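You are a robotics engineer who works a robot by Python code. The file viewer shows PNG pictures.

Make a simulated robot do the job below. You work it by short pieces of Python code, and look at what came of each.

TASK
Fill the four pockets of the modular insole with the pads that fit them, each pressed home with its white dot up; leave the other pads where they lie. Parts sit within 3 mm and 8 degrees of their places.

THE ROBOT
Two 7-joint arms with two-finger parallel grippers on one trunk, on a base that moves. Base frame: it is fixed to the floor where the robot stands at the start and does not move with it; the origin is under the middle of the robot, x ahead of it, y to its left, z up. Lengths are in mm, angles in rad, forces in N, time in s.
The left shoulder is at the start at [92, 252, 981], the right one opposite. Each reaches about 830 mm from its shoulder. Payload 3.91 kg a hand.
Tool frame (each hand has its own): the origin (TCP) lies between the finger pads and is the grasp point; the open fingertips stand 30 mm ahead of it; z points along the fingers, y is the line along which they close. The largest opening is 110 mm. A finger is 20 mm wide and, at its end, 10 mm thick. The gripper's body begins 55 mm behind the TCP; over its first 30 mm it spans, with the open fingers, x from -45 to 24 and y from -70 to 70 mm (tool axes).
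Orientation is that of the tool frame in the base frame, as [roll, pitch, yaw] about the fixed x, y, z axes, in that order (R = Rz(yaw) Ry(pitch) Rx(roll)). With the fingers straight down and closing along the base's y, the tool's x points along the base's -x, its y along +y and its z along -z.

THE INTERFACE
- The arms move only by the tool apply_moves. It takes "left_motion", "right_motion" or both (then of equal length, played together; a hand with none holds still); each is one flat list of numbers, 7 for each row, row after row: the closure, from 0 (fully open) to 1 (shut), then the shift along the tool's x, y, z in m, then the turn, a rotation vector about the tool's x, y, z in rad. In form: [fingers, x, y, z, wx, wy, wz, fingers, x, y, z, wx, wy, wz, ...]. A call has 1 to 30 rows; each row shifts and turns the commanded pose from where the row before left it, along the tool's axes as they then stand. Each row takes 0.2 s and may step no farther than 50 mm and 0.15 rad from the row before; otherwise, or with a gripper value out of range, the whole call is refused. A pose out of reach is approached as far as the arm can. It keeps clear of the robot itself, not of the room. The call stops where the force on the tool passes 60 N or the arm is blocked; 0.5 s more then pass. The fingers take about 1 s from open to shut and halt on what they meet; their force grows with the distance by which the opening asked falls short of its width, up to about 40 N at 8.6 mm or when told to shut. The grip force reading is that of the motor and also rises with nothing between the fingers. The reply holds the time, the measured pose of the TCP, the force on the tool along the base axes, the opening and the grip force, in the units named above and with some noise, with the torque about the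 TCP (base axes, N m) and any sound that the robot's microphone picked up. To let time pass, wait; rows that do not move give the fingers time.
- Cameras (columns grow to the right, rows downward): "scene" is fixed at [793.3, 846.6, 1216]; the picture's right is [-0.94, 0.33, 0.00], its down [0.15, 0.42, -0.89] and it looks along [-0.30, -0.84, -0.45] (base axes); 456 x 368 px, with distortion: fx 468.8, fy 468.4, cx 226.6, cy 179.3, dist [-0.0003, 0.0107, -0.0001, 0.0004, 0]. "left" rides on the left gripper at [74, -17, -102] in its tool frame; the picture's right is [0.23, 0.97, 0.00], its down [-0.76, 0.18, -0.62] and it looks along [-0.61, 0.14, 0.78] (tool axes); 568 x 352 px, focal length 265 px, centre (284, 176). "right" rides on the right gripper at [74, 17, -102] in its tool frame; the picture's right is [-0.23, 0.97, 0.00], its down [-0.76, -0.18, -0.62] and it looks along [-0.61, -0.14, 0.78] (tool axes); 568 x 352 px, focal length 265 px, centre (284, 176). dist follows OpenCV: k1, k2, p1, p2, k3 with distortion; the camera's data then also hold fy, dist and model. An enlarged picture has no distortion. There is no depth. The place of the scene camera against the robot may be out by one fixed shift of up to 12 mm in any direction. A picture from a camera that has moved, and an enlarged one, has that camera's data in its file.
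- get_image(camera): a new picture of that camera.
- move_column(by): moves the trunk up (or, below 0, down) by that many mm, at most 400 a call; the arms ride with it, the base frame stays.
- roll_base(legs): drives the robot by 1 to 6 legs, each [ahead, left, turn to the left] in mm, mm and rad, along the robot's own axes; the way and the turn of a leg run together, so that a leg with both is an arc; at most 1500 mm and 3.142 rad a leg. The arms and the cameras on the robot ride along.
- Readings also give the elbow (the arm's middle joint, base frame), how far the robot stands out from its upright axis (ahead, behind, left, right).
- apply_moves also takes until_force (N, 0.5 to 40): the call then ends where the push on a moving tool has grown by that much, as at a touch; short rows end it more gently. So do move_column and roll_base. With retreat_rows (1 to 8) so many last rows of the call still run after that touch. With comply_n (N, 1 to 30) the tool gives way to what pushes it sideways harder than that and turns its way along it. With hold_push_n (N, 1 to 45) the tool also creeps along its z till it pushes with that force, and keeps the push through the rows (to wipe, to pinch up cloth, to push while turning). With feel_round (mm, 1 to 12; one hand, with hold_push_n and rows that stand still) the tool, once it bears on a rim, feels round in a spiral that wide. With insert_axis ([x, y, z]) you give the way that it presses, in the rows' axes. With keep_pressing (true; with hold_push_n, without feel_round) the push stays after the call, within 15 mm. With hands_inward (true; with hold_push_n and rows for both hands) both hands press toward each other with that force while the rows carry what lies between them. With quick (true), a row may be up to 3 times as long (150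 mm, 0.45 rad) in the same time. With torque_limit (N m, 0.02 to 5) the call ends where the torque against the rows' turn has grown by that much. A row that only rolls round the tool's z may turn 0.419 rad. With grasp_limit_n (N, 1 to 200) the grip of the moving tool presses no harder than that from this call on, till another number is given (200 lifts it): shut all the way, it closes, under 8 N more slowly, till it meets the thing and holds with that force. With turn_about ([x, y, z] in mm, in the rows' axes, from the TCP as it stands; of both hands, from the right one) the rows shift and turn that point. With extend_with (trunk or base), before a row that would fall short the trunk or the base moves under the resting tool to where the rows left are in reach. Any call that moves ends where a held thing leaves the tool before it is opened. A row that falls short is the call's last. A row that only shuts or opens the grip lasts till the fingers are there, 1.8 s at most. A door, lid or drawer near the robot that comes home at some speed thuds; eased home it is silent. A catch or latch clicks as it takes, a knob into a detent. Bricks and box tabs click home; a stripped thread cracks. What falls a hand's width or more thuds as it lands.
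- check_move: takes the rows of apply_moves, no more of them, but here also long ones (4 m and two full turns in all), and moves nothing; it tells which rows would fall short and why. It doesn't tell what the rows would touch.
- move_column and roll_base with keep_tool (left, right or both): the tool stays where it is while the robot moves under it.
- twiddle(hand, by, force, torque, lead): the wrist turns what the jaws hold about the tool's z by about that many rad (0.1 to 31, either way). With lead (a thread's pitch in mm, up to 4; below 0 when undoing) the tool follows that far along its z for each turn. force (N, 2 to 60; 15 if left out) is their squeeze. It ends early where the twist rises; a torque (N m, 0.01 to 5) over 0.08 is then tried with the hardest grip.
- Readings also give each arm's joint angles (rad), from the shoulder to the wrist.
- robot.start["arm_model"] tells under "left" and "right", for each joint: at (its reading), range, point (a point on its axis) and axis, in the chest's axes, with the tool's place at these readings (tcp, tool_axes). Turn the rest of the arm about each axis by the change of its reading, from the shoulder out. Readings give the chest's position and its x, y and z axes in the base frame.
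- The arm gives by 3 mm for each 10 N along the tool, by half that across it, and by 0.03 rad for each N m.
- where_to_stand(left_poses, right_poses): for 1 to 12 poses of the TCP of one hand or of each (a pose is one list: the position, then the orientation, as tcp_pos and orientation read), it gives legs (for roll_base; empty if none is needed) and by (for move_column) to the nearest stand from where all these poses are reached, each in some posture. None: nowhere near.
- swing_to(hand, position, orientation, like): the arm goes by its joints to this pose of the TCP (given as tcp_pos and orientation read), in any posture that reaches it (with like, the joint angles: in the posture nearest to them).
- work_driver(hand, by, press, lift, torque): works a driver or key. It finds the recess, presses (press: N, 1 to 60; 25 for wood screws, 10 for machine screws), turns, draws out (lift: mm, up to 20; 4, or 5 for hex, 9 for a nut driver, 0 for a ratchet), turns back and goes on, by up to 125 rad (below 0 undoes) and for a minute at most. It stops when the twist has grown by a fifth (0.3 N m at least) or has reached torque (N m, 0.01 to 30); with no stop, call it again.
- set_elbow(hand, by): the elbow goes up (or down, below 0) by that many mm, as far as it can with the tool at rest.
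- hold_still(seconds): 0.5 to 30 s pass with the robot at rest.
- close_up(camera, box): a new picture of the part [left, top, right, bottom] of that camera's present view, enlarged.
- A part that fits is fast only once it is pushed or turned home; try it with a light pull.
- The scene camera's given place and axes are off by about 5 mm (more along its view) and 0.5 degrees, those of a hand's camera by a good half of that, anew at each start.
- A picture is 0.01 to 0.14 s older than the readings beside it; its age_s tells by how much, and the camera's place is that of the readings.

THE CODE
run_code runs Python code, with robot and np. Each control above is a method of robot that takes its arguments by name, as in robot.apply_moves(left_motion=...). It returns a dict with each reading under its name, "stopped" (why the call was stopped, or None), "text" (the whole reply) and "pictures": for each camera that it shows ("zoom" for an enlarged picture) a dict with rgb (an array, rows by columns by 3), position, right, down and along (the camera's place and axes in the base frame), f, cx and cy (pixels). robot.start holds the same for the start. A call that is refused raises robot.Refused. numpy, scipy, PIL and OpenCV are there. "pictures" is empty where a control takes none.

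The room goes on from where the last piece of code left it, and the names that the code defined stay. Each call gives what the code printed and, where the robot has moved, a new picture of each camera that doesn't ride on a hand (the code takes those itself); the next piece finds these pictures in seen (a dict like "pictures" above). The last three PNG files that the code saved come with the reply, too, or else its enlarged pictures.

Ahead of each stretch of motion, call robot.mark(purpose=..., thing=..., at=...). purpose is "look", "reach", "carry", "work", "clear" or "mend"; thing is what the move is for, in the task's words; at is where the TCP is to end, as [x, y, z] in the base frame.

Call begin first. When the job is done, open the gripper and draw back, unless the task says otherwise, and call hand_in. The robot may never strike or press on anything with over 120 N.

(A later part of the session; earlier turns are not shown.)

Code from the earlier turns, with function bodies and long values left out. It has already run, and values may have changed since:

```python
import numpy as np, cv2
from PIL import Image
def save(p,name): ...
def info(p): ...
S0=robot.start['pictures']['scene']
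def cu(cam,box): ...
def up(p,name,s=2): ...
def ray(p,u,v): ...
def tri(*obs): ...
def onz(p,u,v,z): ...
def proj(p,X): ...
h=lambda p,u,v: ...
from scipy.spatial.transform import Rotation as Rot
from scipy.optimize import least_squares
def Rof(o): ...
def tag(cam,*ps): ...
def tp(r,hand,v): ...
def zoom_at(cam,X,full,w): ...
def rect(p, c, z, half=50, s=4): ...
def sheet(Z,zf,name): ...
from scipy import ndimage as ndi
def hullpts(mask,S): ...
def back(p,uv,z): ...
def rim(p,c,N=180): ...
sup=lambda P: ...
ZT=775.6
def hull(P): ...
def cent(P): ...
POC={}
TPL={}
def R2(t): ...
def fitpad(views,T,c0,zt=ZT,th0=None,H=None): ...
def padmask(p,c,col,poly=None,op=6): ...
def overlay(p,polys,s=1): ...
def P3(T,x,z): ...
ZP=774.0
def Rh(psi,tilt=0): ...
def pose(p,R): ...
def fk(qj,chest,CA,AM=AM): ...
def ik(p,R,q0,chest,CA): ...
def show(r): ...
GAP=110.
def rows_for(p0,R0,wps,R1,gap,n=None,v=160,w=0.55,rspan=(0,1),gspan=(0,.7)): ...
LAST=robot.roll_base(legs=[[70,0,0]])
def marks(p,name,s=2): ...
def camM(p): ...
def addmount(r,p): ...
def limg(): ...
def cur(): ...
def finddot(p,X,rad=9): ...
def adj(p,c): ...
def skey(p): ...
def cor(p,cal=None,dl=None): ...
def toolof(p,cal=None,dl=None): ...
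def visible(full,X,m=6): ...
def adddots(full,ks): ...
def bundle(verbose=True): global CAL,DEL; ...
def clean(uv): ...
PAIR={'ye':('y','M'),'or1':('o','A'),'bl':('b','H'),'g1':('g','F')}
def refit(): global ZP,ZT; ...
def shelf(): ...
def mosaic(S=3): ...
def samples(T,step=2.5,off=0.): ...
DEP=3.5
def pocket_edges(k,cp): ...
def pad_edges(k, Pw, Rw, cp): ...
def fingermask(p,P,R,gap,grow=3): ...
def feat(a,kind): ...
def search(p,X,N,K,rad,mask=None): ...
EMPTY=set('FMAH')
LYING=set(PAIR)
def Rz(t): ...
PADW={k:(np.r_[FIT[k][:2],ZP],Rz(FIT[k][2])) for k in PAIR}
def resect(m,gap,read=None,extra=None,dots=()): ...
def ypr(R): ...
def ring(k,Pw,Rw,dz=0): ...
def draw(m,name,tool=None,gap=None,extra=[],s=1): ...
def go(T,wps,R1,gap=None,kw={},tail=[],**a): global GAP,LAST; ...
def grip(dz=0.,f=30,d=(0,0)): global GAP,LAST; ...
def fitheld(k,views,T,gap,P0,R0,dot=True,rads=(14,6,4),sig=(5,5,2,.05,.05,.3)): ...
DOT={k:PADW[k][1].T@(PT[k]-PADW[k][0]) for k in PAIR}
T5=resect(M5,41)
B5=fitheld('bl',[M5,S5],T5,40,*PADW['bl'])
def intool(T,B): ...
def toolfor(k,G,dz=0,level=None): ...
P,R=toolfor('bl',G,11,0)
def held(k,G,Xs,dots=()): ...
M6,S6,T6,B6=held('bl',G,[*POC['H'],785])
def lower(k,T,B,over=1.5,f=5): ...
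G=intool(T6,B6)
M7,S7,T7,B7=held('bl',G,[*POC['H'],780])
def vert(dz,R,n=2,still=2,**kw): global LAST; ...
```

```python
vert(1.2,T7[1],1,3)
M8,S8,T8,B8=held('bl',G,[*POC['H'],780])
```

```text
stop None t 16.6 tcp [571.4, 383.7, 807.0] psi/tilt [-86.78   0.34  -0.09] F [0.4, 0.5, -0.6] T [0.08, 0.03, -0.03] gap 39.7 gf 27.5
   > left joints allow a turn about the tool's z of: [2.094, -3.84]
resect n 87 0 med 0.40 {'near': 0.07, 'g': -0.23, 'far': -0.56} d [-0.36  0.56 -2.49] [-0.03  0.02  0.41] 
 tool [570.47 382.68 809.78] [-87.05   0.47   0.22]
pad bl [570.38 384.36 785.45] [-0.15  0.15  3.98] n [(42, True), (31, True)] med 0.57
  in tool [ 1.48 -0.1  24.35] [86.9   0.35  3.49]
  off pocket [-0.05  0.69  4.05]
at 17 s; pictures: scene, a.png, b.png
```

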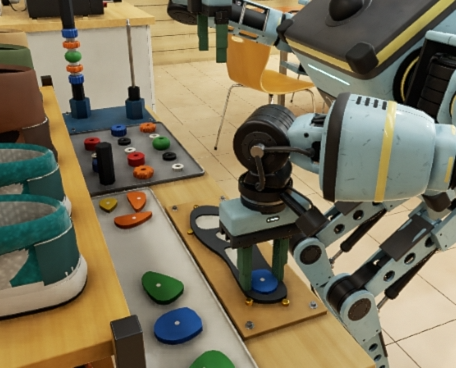

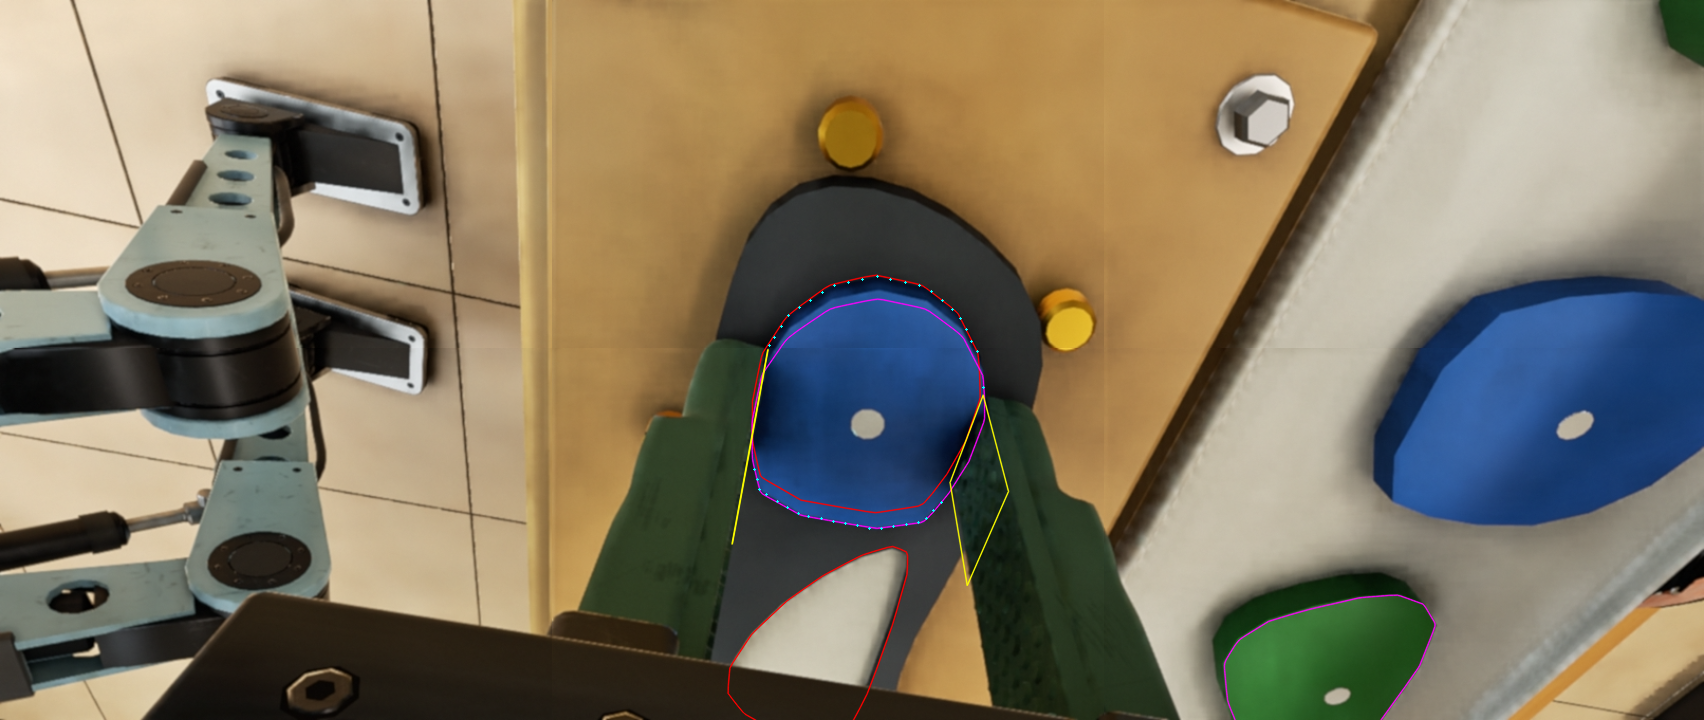

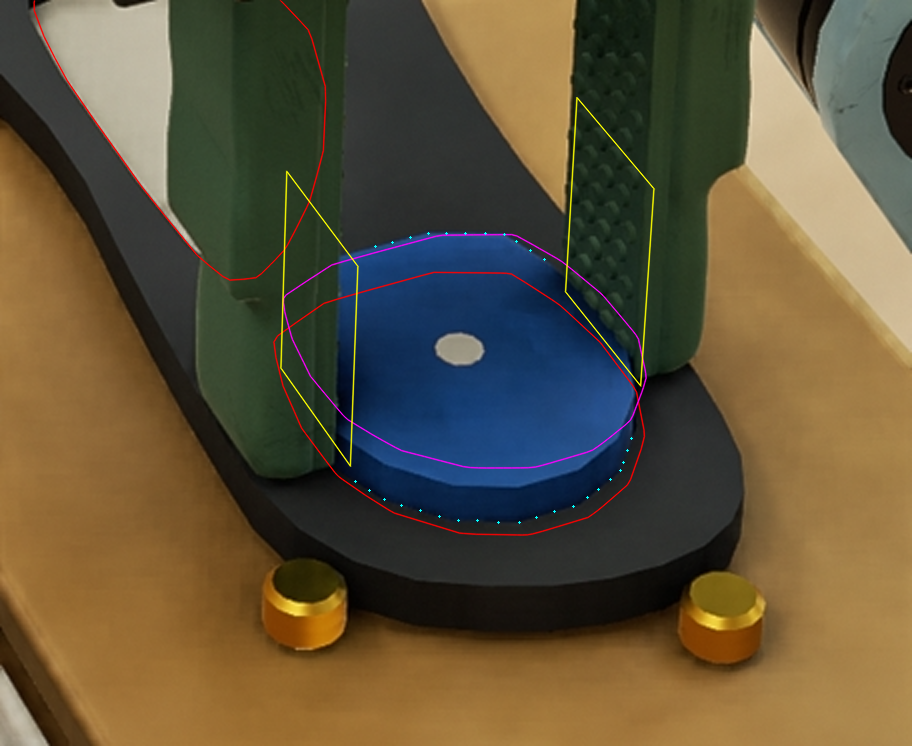

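```python
def release(R,gap,dz=0):
    global LAST,GAP
    d=R.T@np.array([0,0,dz/1000]);c=1-gap/110
    LAST=robot.apply_moves(left_motion=([1,*map(float,d),0,0,0] if dz else [])+[c,0,0,0,0,0,0]);GAP=gap;show(LAST)
def grasp_pose(k,psi_p,xo,mid,tilt,htip):
    Pw,Rw=PADW[k];psi=psi_p+np.degrees(Rot.from_matrix(Rw).as_euler('ZYX')[0]);R=Rh(psi,tilt);t=np.radians(psi)
    tip=Pw+np.array([np.cos(t),np.sin(t),0])*xo+np.array([-np.sin(t),np.cos(t),0])*mid;tip[2]=ZP-8+htip
    return tip-30*R[:,2],R
PY,RY=grasp_pose('ye',3.5,0,2.7,7,4.7);print(PY,ypr(RY))
robot.mark(purpose='clear',thing='small blue heel pad',at=[570.5,382,835])
release(T7[1],54,-1.6)
robot.mark(purpose='reach',thing='yellow pad',at=[float(v) for v in PY])
go((T7[0]+[0,0,.2],T7[1]),[T7[0]+[1,-2,24],[640,210,850],PY+[-22,4,24]],RY,rspan=(.08,.9),w=.6)
EMPTY.discard('H')
S9=zoom_at('scene',[750,76,850],S0,170);S9b=zoom_at('scene',[578,300,777],S0,150)
M9=mosaic();T9=resect(M9,54,dots=['ye','or1','or']);draw(M9,'a.png',T9,54.5);draw(S9,'b.png',T9,54.5,s=2);draw(S9b,'c.png',s=2)
```

```text
[744.54  78.77 801.5 ] [-3.98 -7.    0.  ]
stop None t 17.3 tcp [569.2, 381.5, 805.8] psi/tilt [-86.21   0.4   -0.03] F [-0.9, 0.4, -0.1] T [0.02, -0.02, 0.02] gap 53.7 gf 0.2
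   > left joints allow a turn about the tool's z of: [2.094, -3.84]
15 rows
stop None t 20.8 tcp [722.2, 84.5, 820.5] psi/tilt [-3.7  -7.16  0.15] F [-0.9, 0.2, 0.6] T [-0.03, 0.01, 0.0] gap 53.7 gf 0.0
   > left joints allow a turn about the tool's z of: [3.84, -2.094]
resect n 118 3 med 0.41 {'o': -0.36, 'y': 0.34} d [ 0.94 -0.44 -2.96] [-0.12 -0.02 -0.03] 
 tool [720.61  84.71 823.5 ] [-3.66 -7.21  0.21]
at 21 s; pictures: scene, a.png, b.png, c.png
```

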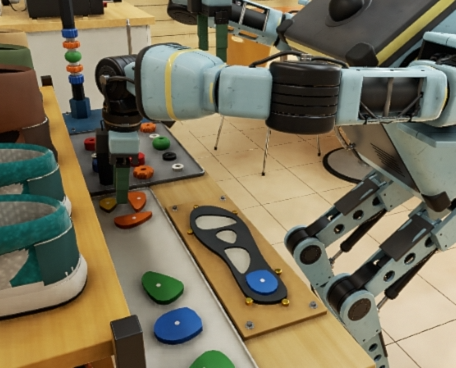

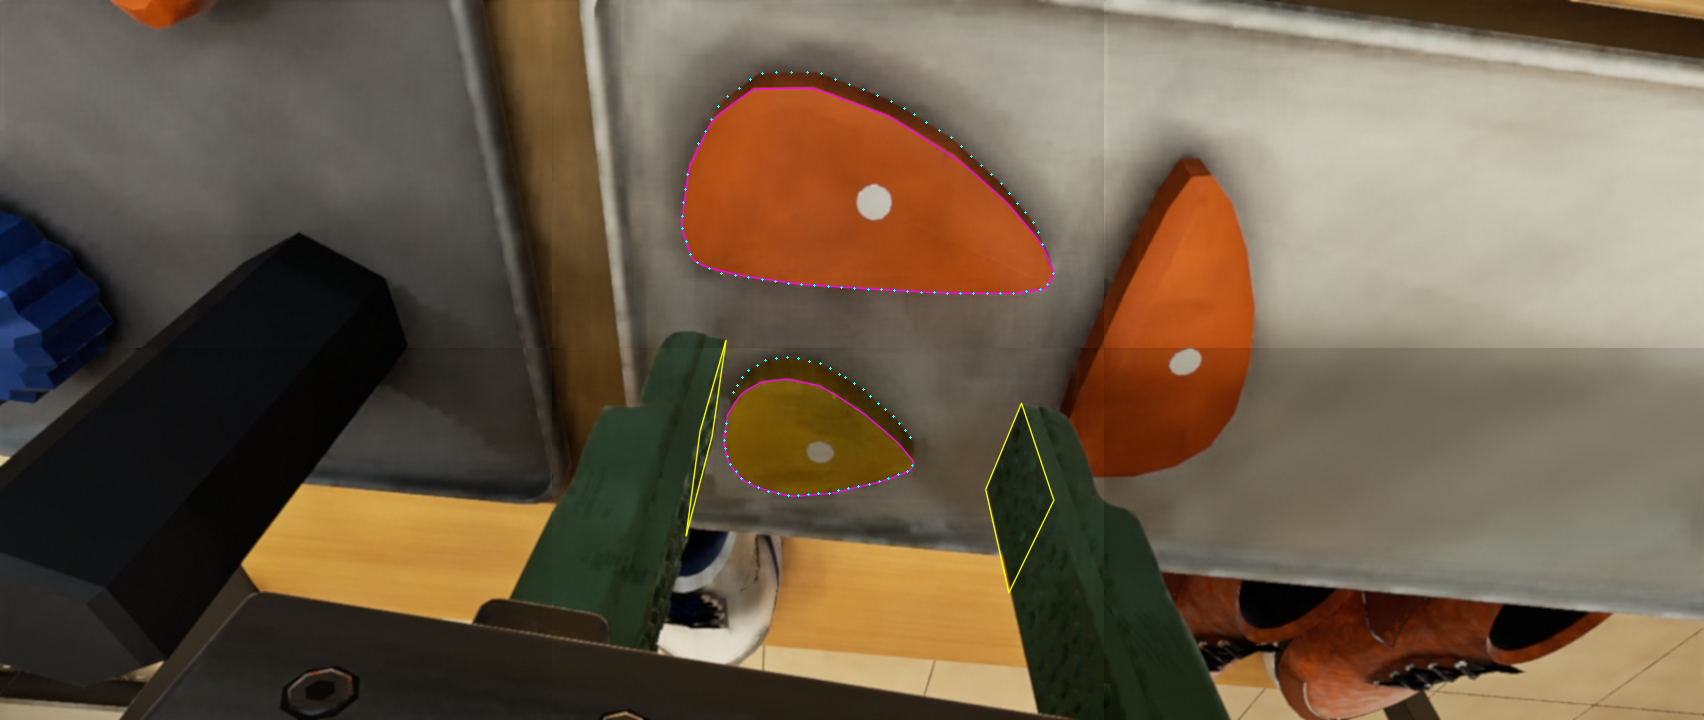

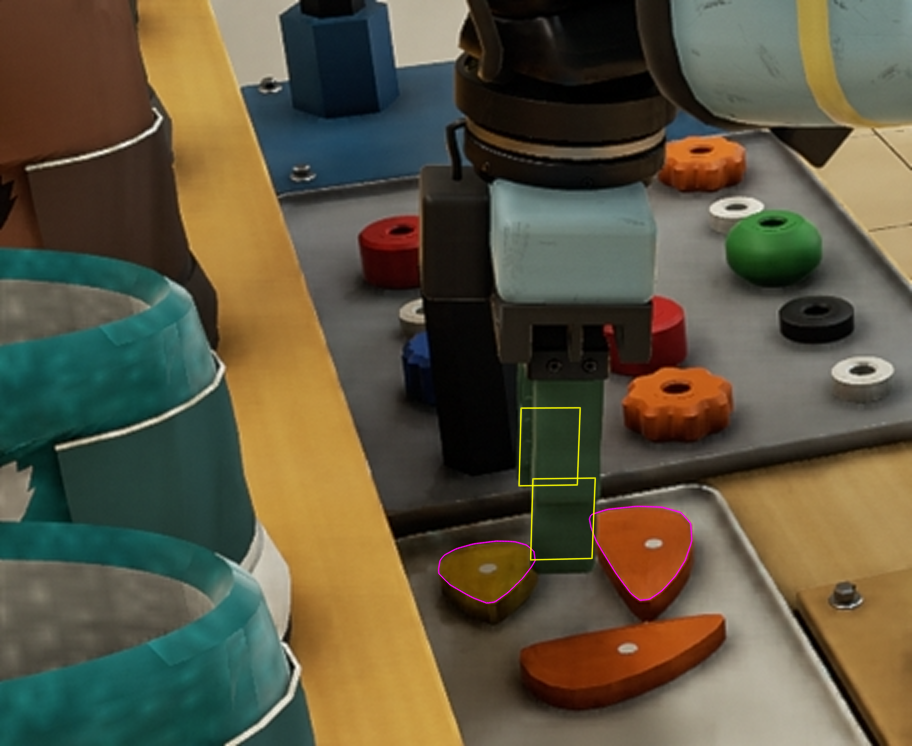

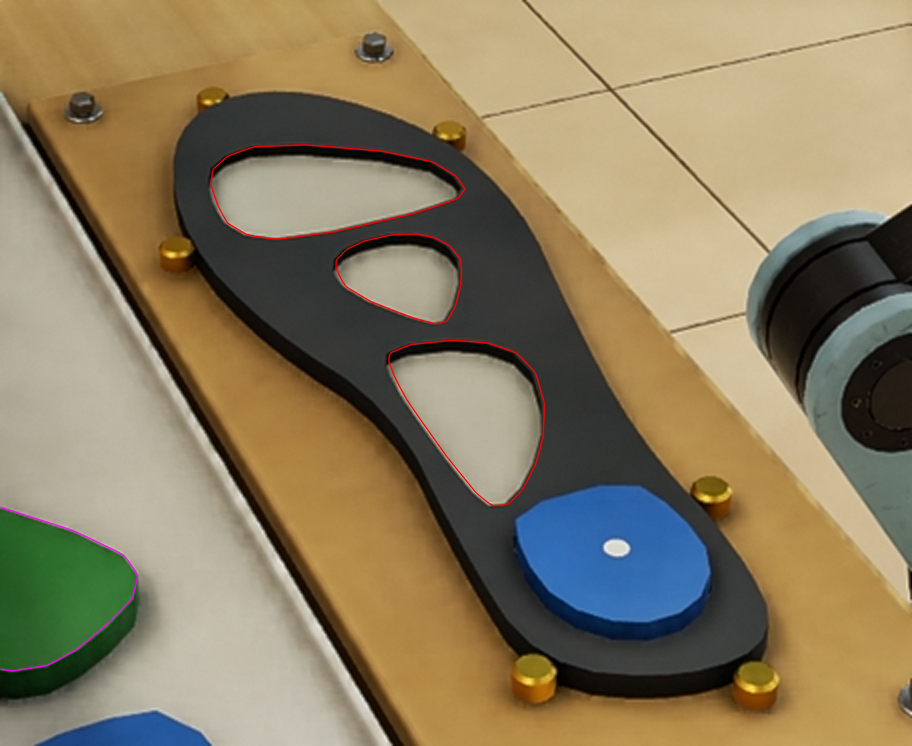

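```python
def track_insole():
    data=[]
    for k in EMPTY:
        s=zoom_at('scene',[*POC[k],ZT],S0,76);X,N,K=pocket_edges(k,cor(s)['position']);uv,n,ok=search(s,X,N,K,6);data.append((cor(s),X[ok],uv[ok],n[ok]))
    c=np.r_[np.mean([POC[k] for k in EMPTY],0),0]
    def res(x): return np.concatenate([np.sum((proj(q,(X-c)@Rz(x[2]).T+c+[x[0],x[1],0])-uv)*n,1) for q,X,uv,n in data]+[[x[2]/.004]])
    s=least_squares(res,[0,0,0],loss='soft_l1',x_scale=[1,1,.01]);x=s.x;print('insole moved',x[:2],np.degrees(x[2]),len(s.fun),np.median(np.abs(s.fun)))
    for k in POC: POC[k]=R2(x[2])@(POC[k]-c[:2])+c[:2]+x[:2];TPL[k]=TPL[k]@R2(x[2]).T
    for k in PADW: PADW[k]=(PADW[k][0],PADW[k][1]@Rz(-x[2]));DOT[k]=Rz(x[2])@DOT[k]
track_insole()
robot.mark(purpose='reach',thing='yellow pad',at=[float(v) for v in PY])
go(T9,[PY+[-4,0,9],PY+[0,0,-.3]],RY,n=7,rspan=(0,.5))
M10=mosaic();T10=resect(M10,54,dots=['ye','or1','or']);draw(M10,'a.png',T10,54.5)
S10=zoom_at('scene',[748,76,785],S0,76);draw(S10,'b.png',T10,54.5,s=2);print(T10[0]-PY)
```

```text
insole moved [ 0.81 -0.46] 0.02741639882225963 189 0.16399084422600246
7 rows
stop None t 22.6 tcp [746.2, 79.3, 800.1] psi/tilt [-3.99 -6.88 -0.32] F [-0.5, -0.1, -0.7] T [-0.05, -0.03, 0.02] gap 53.7 gf 0.1
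   > left joints allow a turn about the tool's z of: [3.665, -2.269]
resect n 99 3 med 0.48 {'o': -0.42, 'y': -0.12} d [ 1.83 -1.19 -2.9 ] [-0.31 -0.07  0.02] 
 tool [745.63  79.39 802.53] [-4.16 -7.14 -0.34]
[1.1  0.62 1.03]
at 23 s; pictures: scene, a.png, b.png
```

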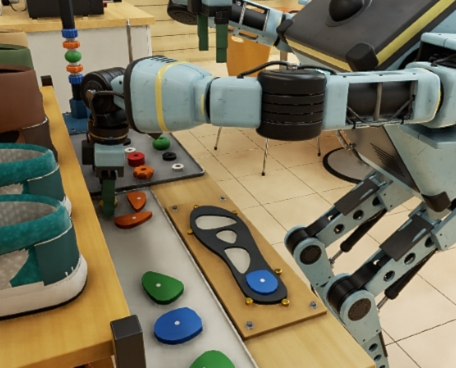

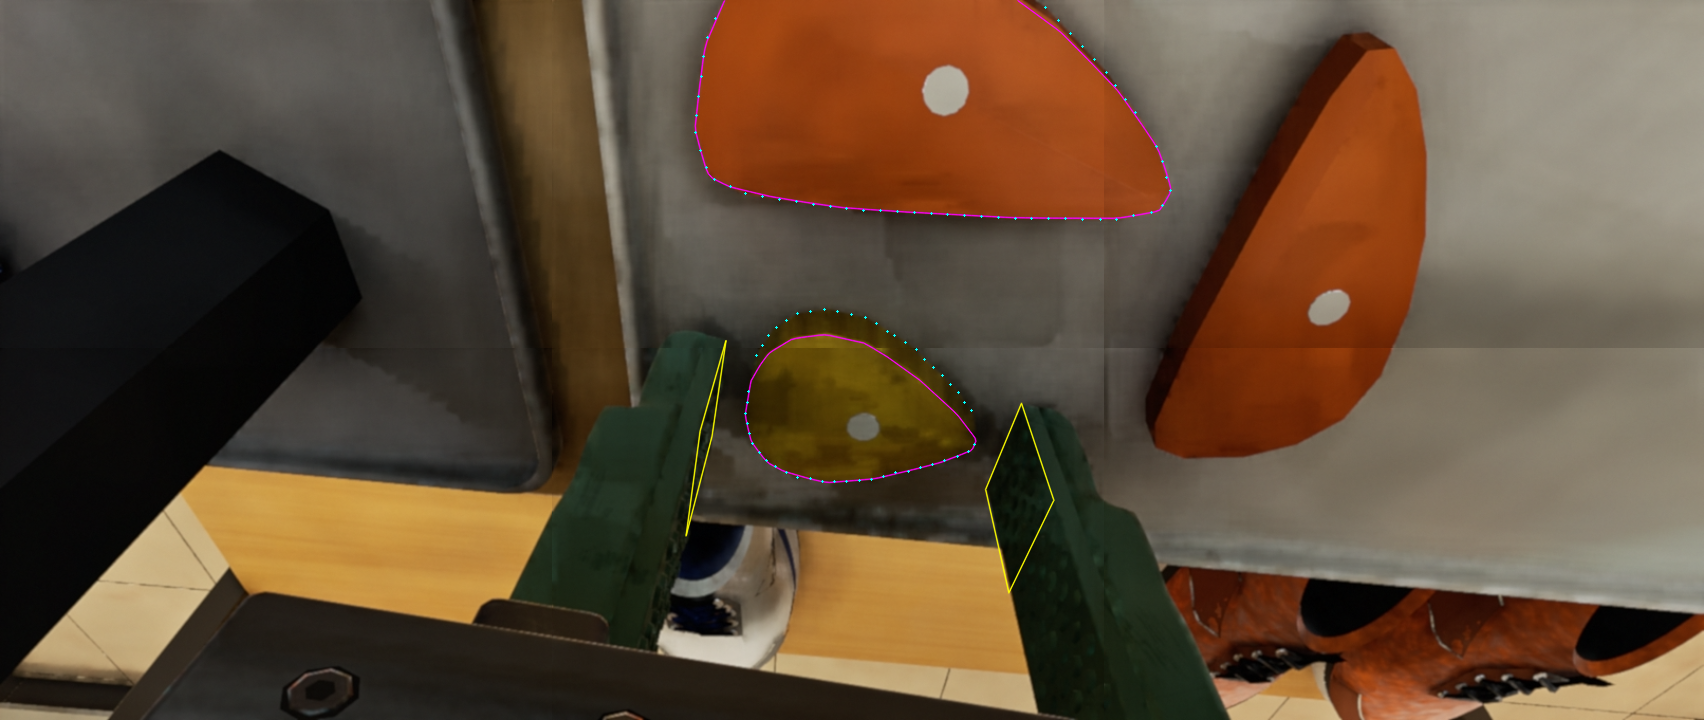

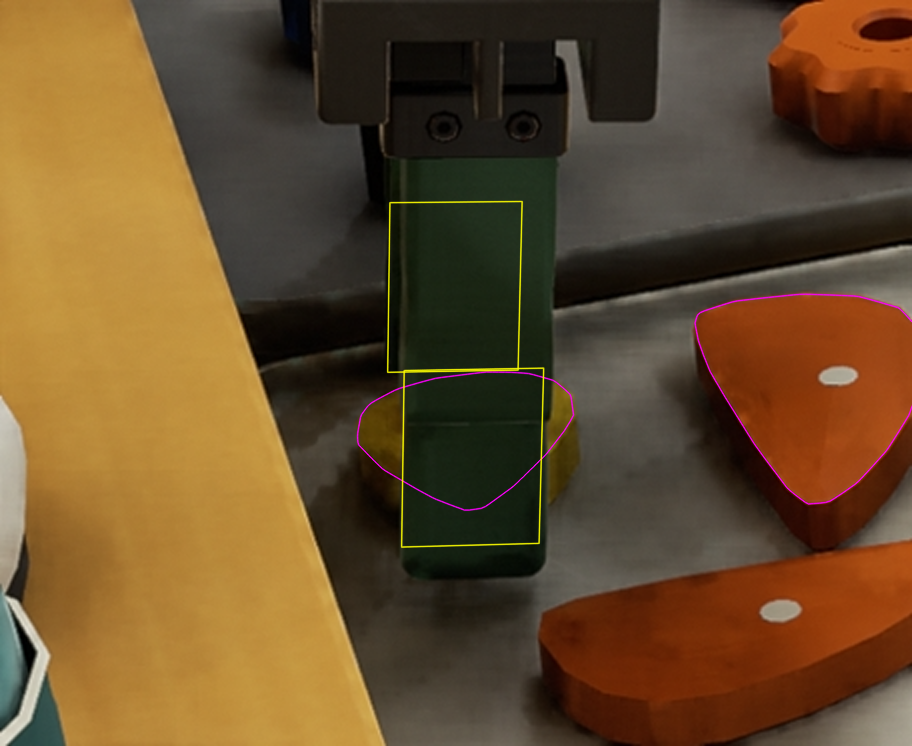

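```python
grip(1.3,25,(0.3,-0.5))
LYING.discard('ye')
def after_grip(k,dots=()):
    m=mosaic();g=LAST['left_finger_gap'];T=resect(m,g,dots=dots);s=zoom_at('scene',PADW[k][0]+[0,0,6],S0,76)
    B=fitheld(k,[m,s],T,g,*PADW[k]);e=[(ring(k,*B),(255,0,255))];draw(m,'a.png',T,g,e);draw(s,'b.png',T,g,e,s=2);return m,s,T,B
M11,S11,T11,B11=after_grip('ye',['or1','or'])
```

```text
stop None t 23.3 tcp [747.0, 78.9, 798.8] psi/tilt [-3.99 -6.88 -0.32] F [0.0, 0.3, 1.8] T [0.01, 0.0, -0.03] gap 42.2 gf 22.7
   > left joints allow a turn about the tool's z of: [3.665, -2.269]
resect n 51 2 med 0.35 {'o': -0.17} d [ 0.44  0.29 -3.21] [ 0.   -0.01  0.03] 
 tool [745.46  79.17 801.48] [-4.15 -6.88 -0.26]
pad ye [747.95  76.14 774.77] [-8.07  0.04 -0.65] n [(40, True), (15, False)] med 0.22
  in tool [ 0.52 -2.72 26.85] [-3.91  6.92 -0.85]
at 23 s; pictures: scene, a.png, b.png
```

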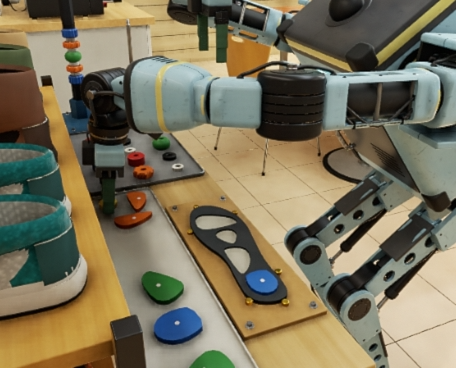

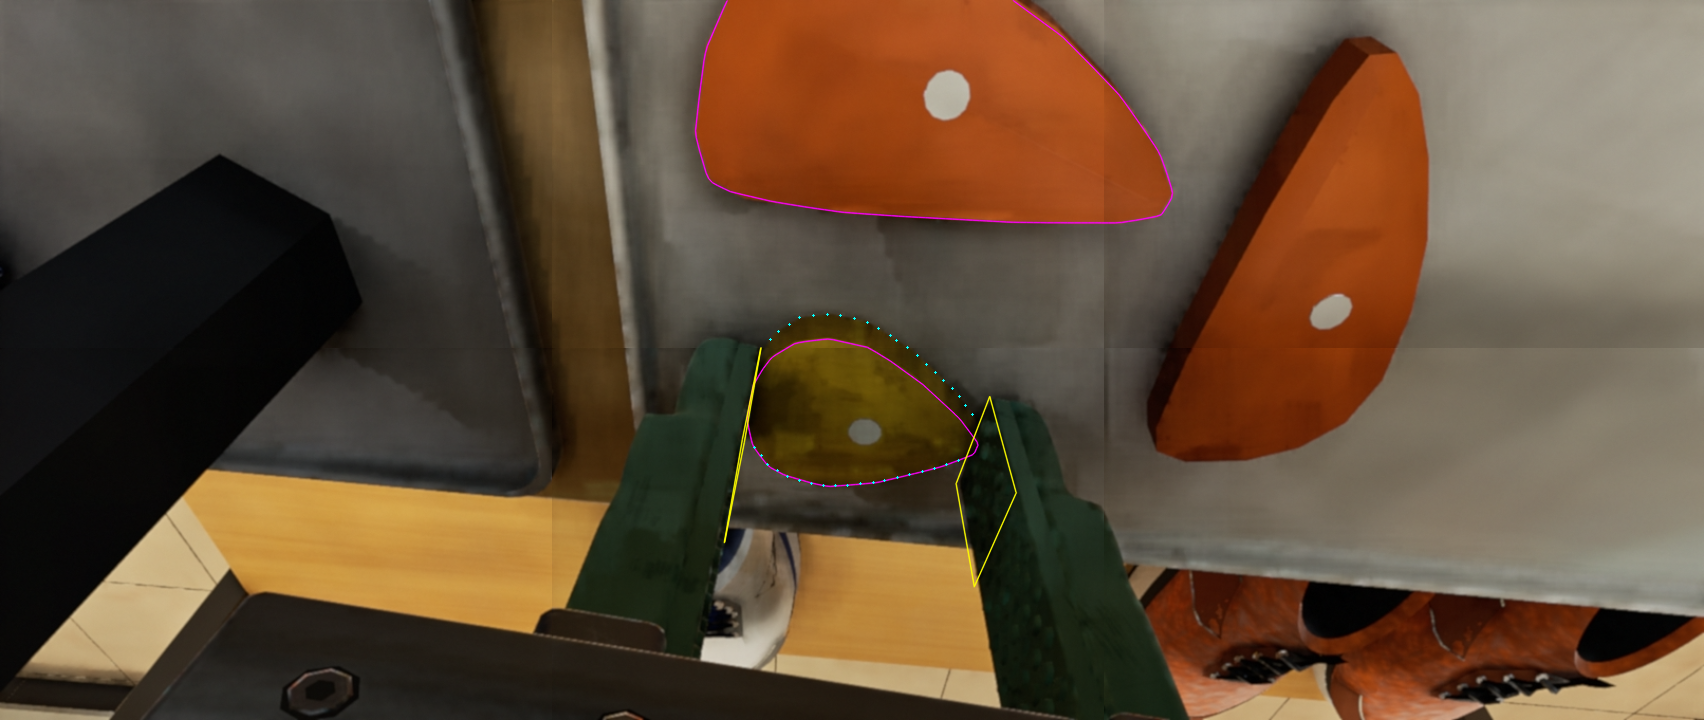

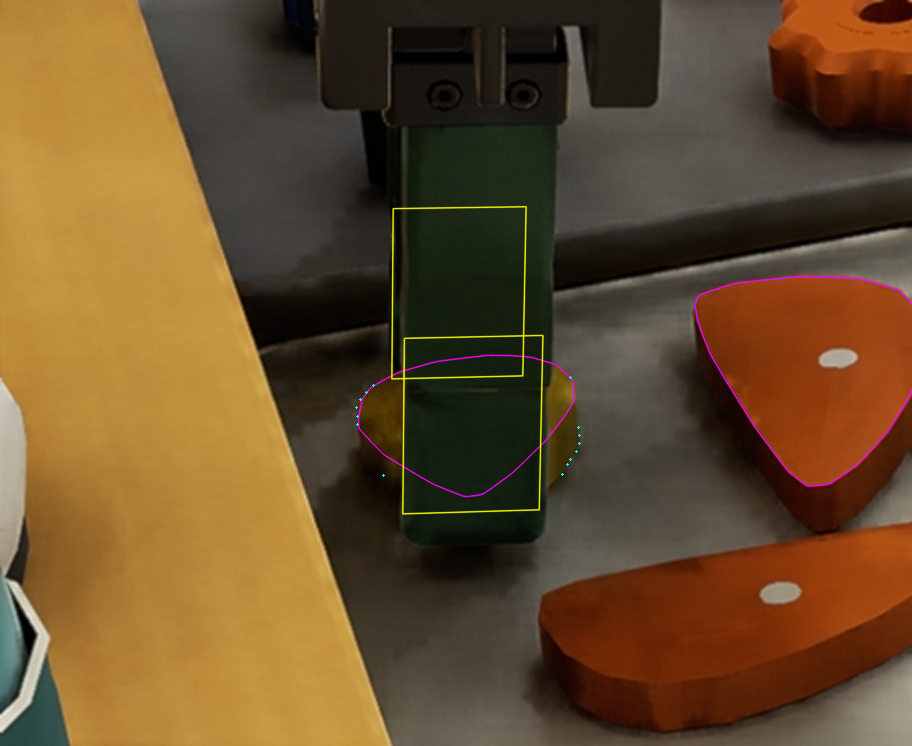

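```python
G=intool(T11,B11);P,R=toolfor('ye',G,11,6.9);print(P,ypr(R))
robot.mark(purpose='carry',thing='yellow pad',at=[float(v) for v in toolfor('ye',G,0,6.9)[0]])
go(T11,[T11[0]+[-6,1,18],[660,165,840],P+[4,-4,12],P],R,rspan=(.1,.9))
M12,S12,T12,B12=held('ye',G,[*POC['M'],785],['g1'])
```

```text
[573.74 254.4  819.12] [ 3.84 -6.9   0.  ]
11 rows
stop None t 26.0 tcp [573.3, 252.6, 816.4] psi/tilt [ 3.82 -6.99  0.15] F [0.4, 0.4, 0.1] T [-0.01, 0.0, 0.02] gap 42.0 gf 21.7
   > left joints allow a turn about the tool's z of: [4.014, -1.745]
resect n 134 0 med 0.35 {'near': 0.01, 'o': -0.4, 'g': 0.21, 'far': -0.14} d [ 0.68  2.49 -1.57] [ 0.01 -0.03 -0.04] 
 tool [573.82 252.91 819.31] [ 3.77 -6.99  0.  ]
pad ye [576.94 250.35 792.07] [ 0.46 -2.26  0.81] n [(41, True), (13, False)] med 0.40
  in tool [ 0.39 -2.76 27.39] [-3.31  4.72  0.41]
  off pocket [ 0.32 -1.52 10.67]
at 26 s; pictures: scene, a.png, b.png
```

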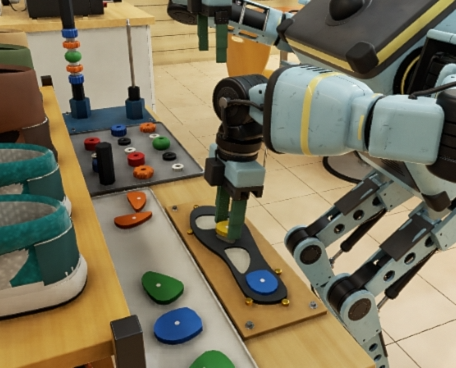

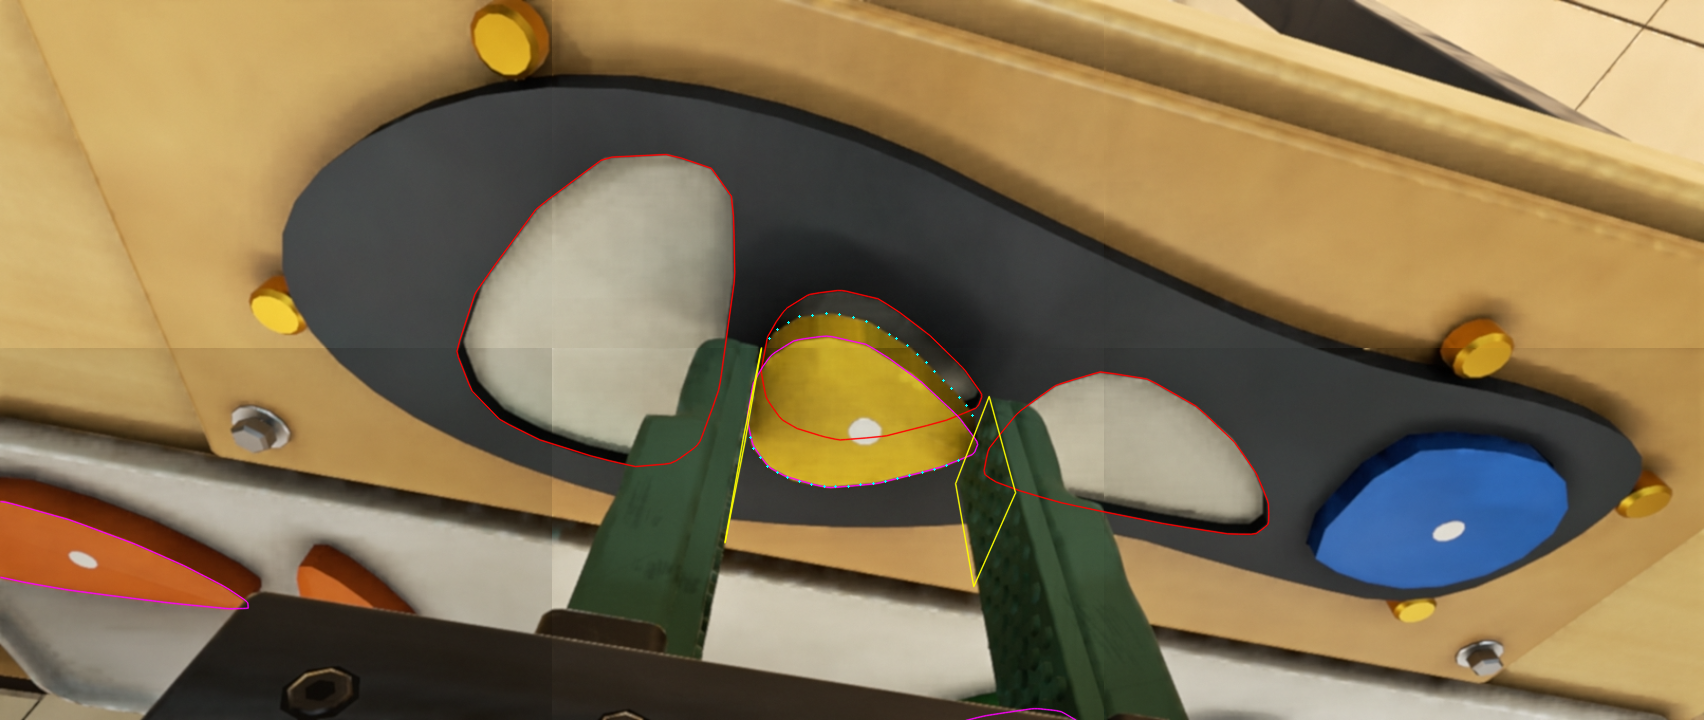

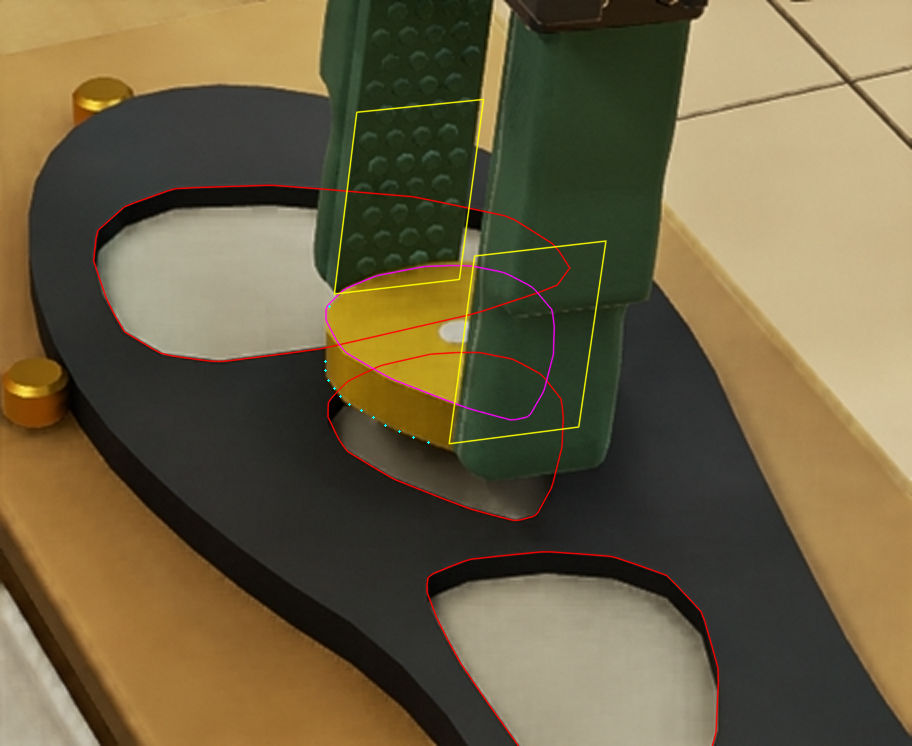

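```python
B=(T12[0]+T12[1]@G[0],Rz(np.radians(.3))@T12[1]@G[1]);print(B[0]-np.r_[POC['M'],ZT-DEP+8])
lower('ye',T12,B,over=2.5)
def look(k,dots=()):
    m=mosaic();g=LAST['left_finger_gap'];pp=PAIR[k][1];had=pp in EMPTY;EMPTY.discard(pp)
    T=resect(m,g,dots=dots) if (EMPTY or LYING) else toolof(m)
    if had: EMPTY.add(pp)
    s=zoom_at('scene',[*POC[pp],780],S0,80);e=[(ring(k,np.r_[POC[pp],ZT-DEP+8],np.eye(3)),(255,0,255))];draw(m,'a.png',None,g,e);draw(s,'b.png',None,g,e,s=2);return m,s,T
M13,S13,T13=look('ye');print(T13[0]+T13[1]@G[0]-np.r_[POC['M'],ZT-DEP+8])
```

```text
[ 0.12 -1.49 11.19]
7 rows
stop stopped in row 7 (left hand): the force on the tool changed by as much as was asked; the commanded pose now lies on the row's line, as far along as the tool got t 27.9 tcp [572.8, 253.9, 805.5] psi/tilt [ 3.82 -6.88 -0.03] F [-0.8, 1.2, 0.6] T [-0.12, 0.01, -0.03] gap 42.0 gf 22.1
   > left joints allow a turn about the tool's z of: [4.014, -1.745]
   > heard: snap
   > stopped in row 7 (left hand): the force on the tool changed by as much as was asked; the commanded pose now lies on the row's line, as far along as the tool got
resect n 115 0 med 0.46 {'near': -0.03, 'o': -0.64, 'far': -0.17} d [ 0.84  1.55 -1.44] [ 0.03 -0.21 -0.06] 
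 tool [573.68 254.44 808.81] [ 3.78 -7.   -0.15]
[-0.01 -0.03  0.71]
at 28 s; pictures: scene, a.png, b.png
```

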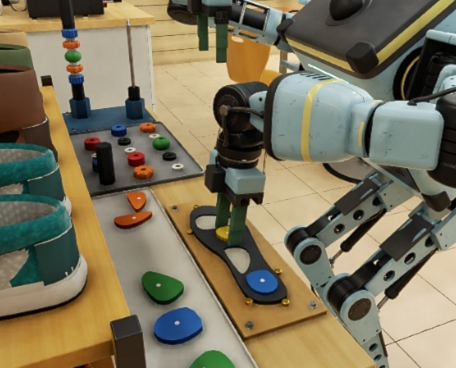

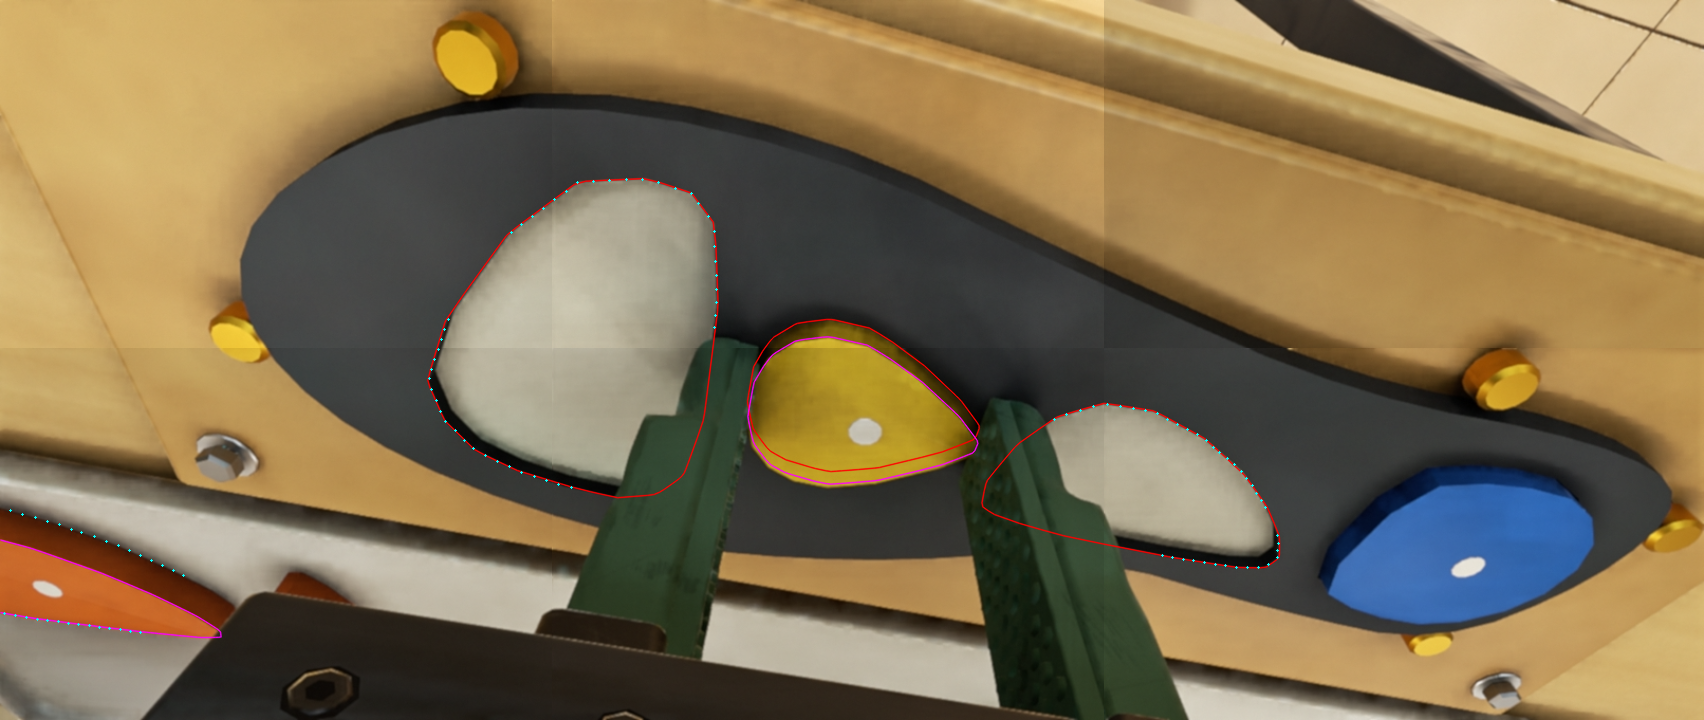

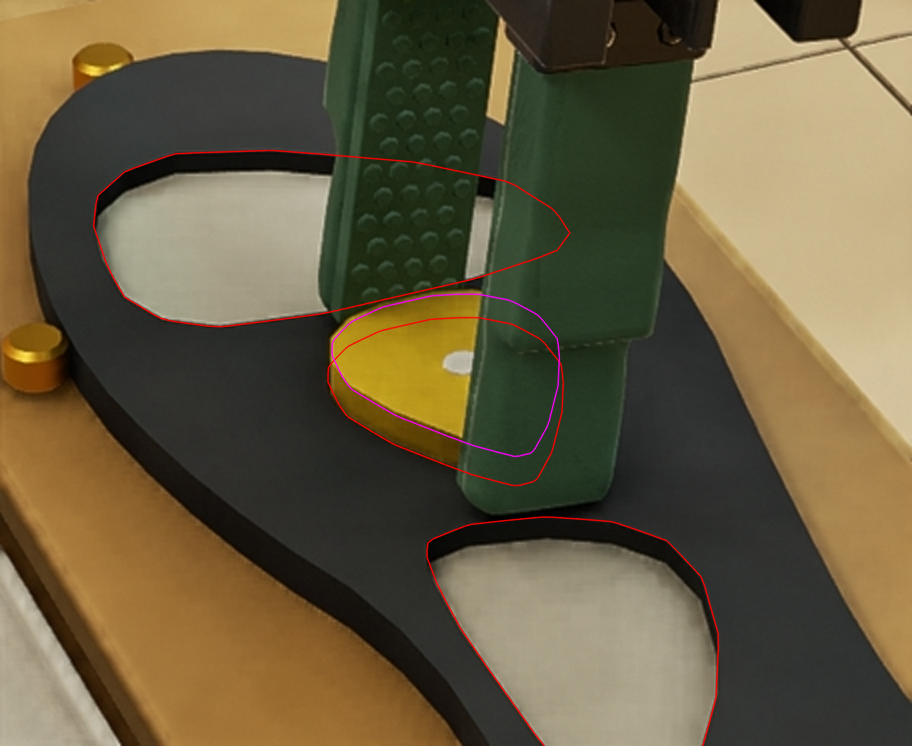

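```python
robot.mark(purpose='work',thing='yellow pad',at=[float(v) for v in T13[0]])
vert(-5,T13[1],2,0)
Mp=mosaic();Sp=zoom_at('scene',[*POC['M'],780],S0,80)
vert(6.5,T13[1],3,0)
Mq=mosaic();Sq=zoom_at('scene',[*POC['M'],780],S0,80)
def anag(a,b,name,s=1):
    A=np.asarray(a['rgb']).astype(float).mean(2);B=np.asarray(b['rgb']).astype(float).mean(2)
    im=(255*(np.stack([A,B,B],-1)/255)**.6).astype(np.uint8);Image.fromarray(cv2.resize(im,None,fx=s,fy=s,interpolation=cv2.INTER_CUBIC)).save(name)
anag(Mp,Mq,'a.png');anag(Sp,Sq,'b.png',2)
draw(Sp,'c.png',None,0,[(ring('ye',np.r_[POC['M'],ZT-DEP+8],np.eye(3)),(255,0,255))],s=2)
```

```text
stop None t 28.4 tcp [572.8, 253.9, 805.5] psi/tilt [ 3.82 -6.99 -0.03] F [-3.7, 2.0, 11.1] T [-0.05, 0.12, 0.0] gap 42.0 gf 22.0
   > left joints allow a turn about the tool's z of: [4.014, -1.745]
stop None t 29.3 tcp [573.0, 253.8, 805.9] psi/tilt [ 3.82 -6.88  0.15] F [-2.4, 1.4, 0.6] T [-0.03, 0.1, -0.02] gap 42.0 gf 21.4
   > left joints allow a turn about the tool's z of: [4.014, -1.745]
at 29 s; pictures: scene, a.png, b.png, c.png
```

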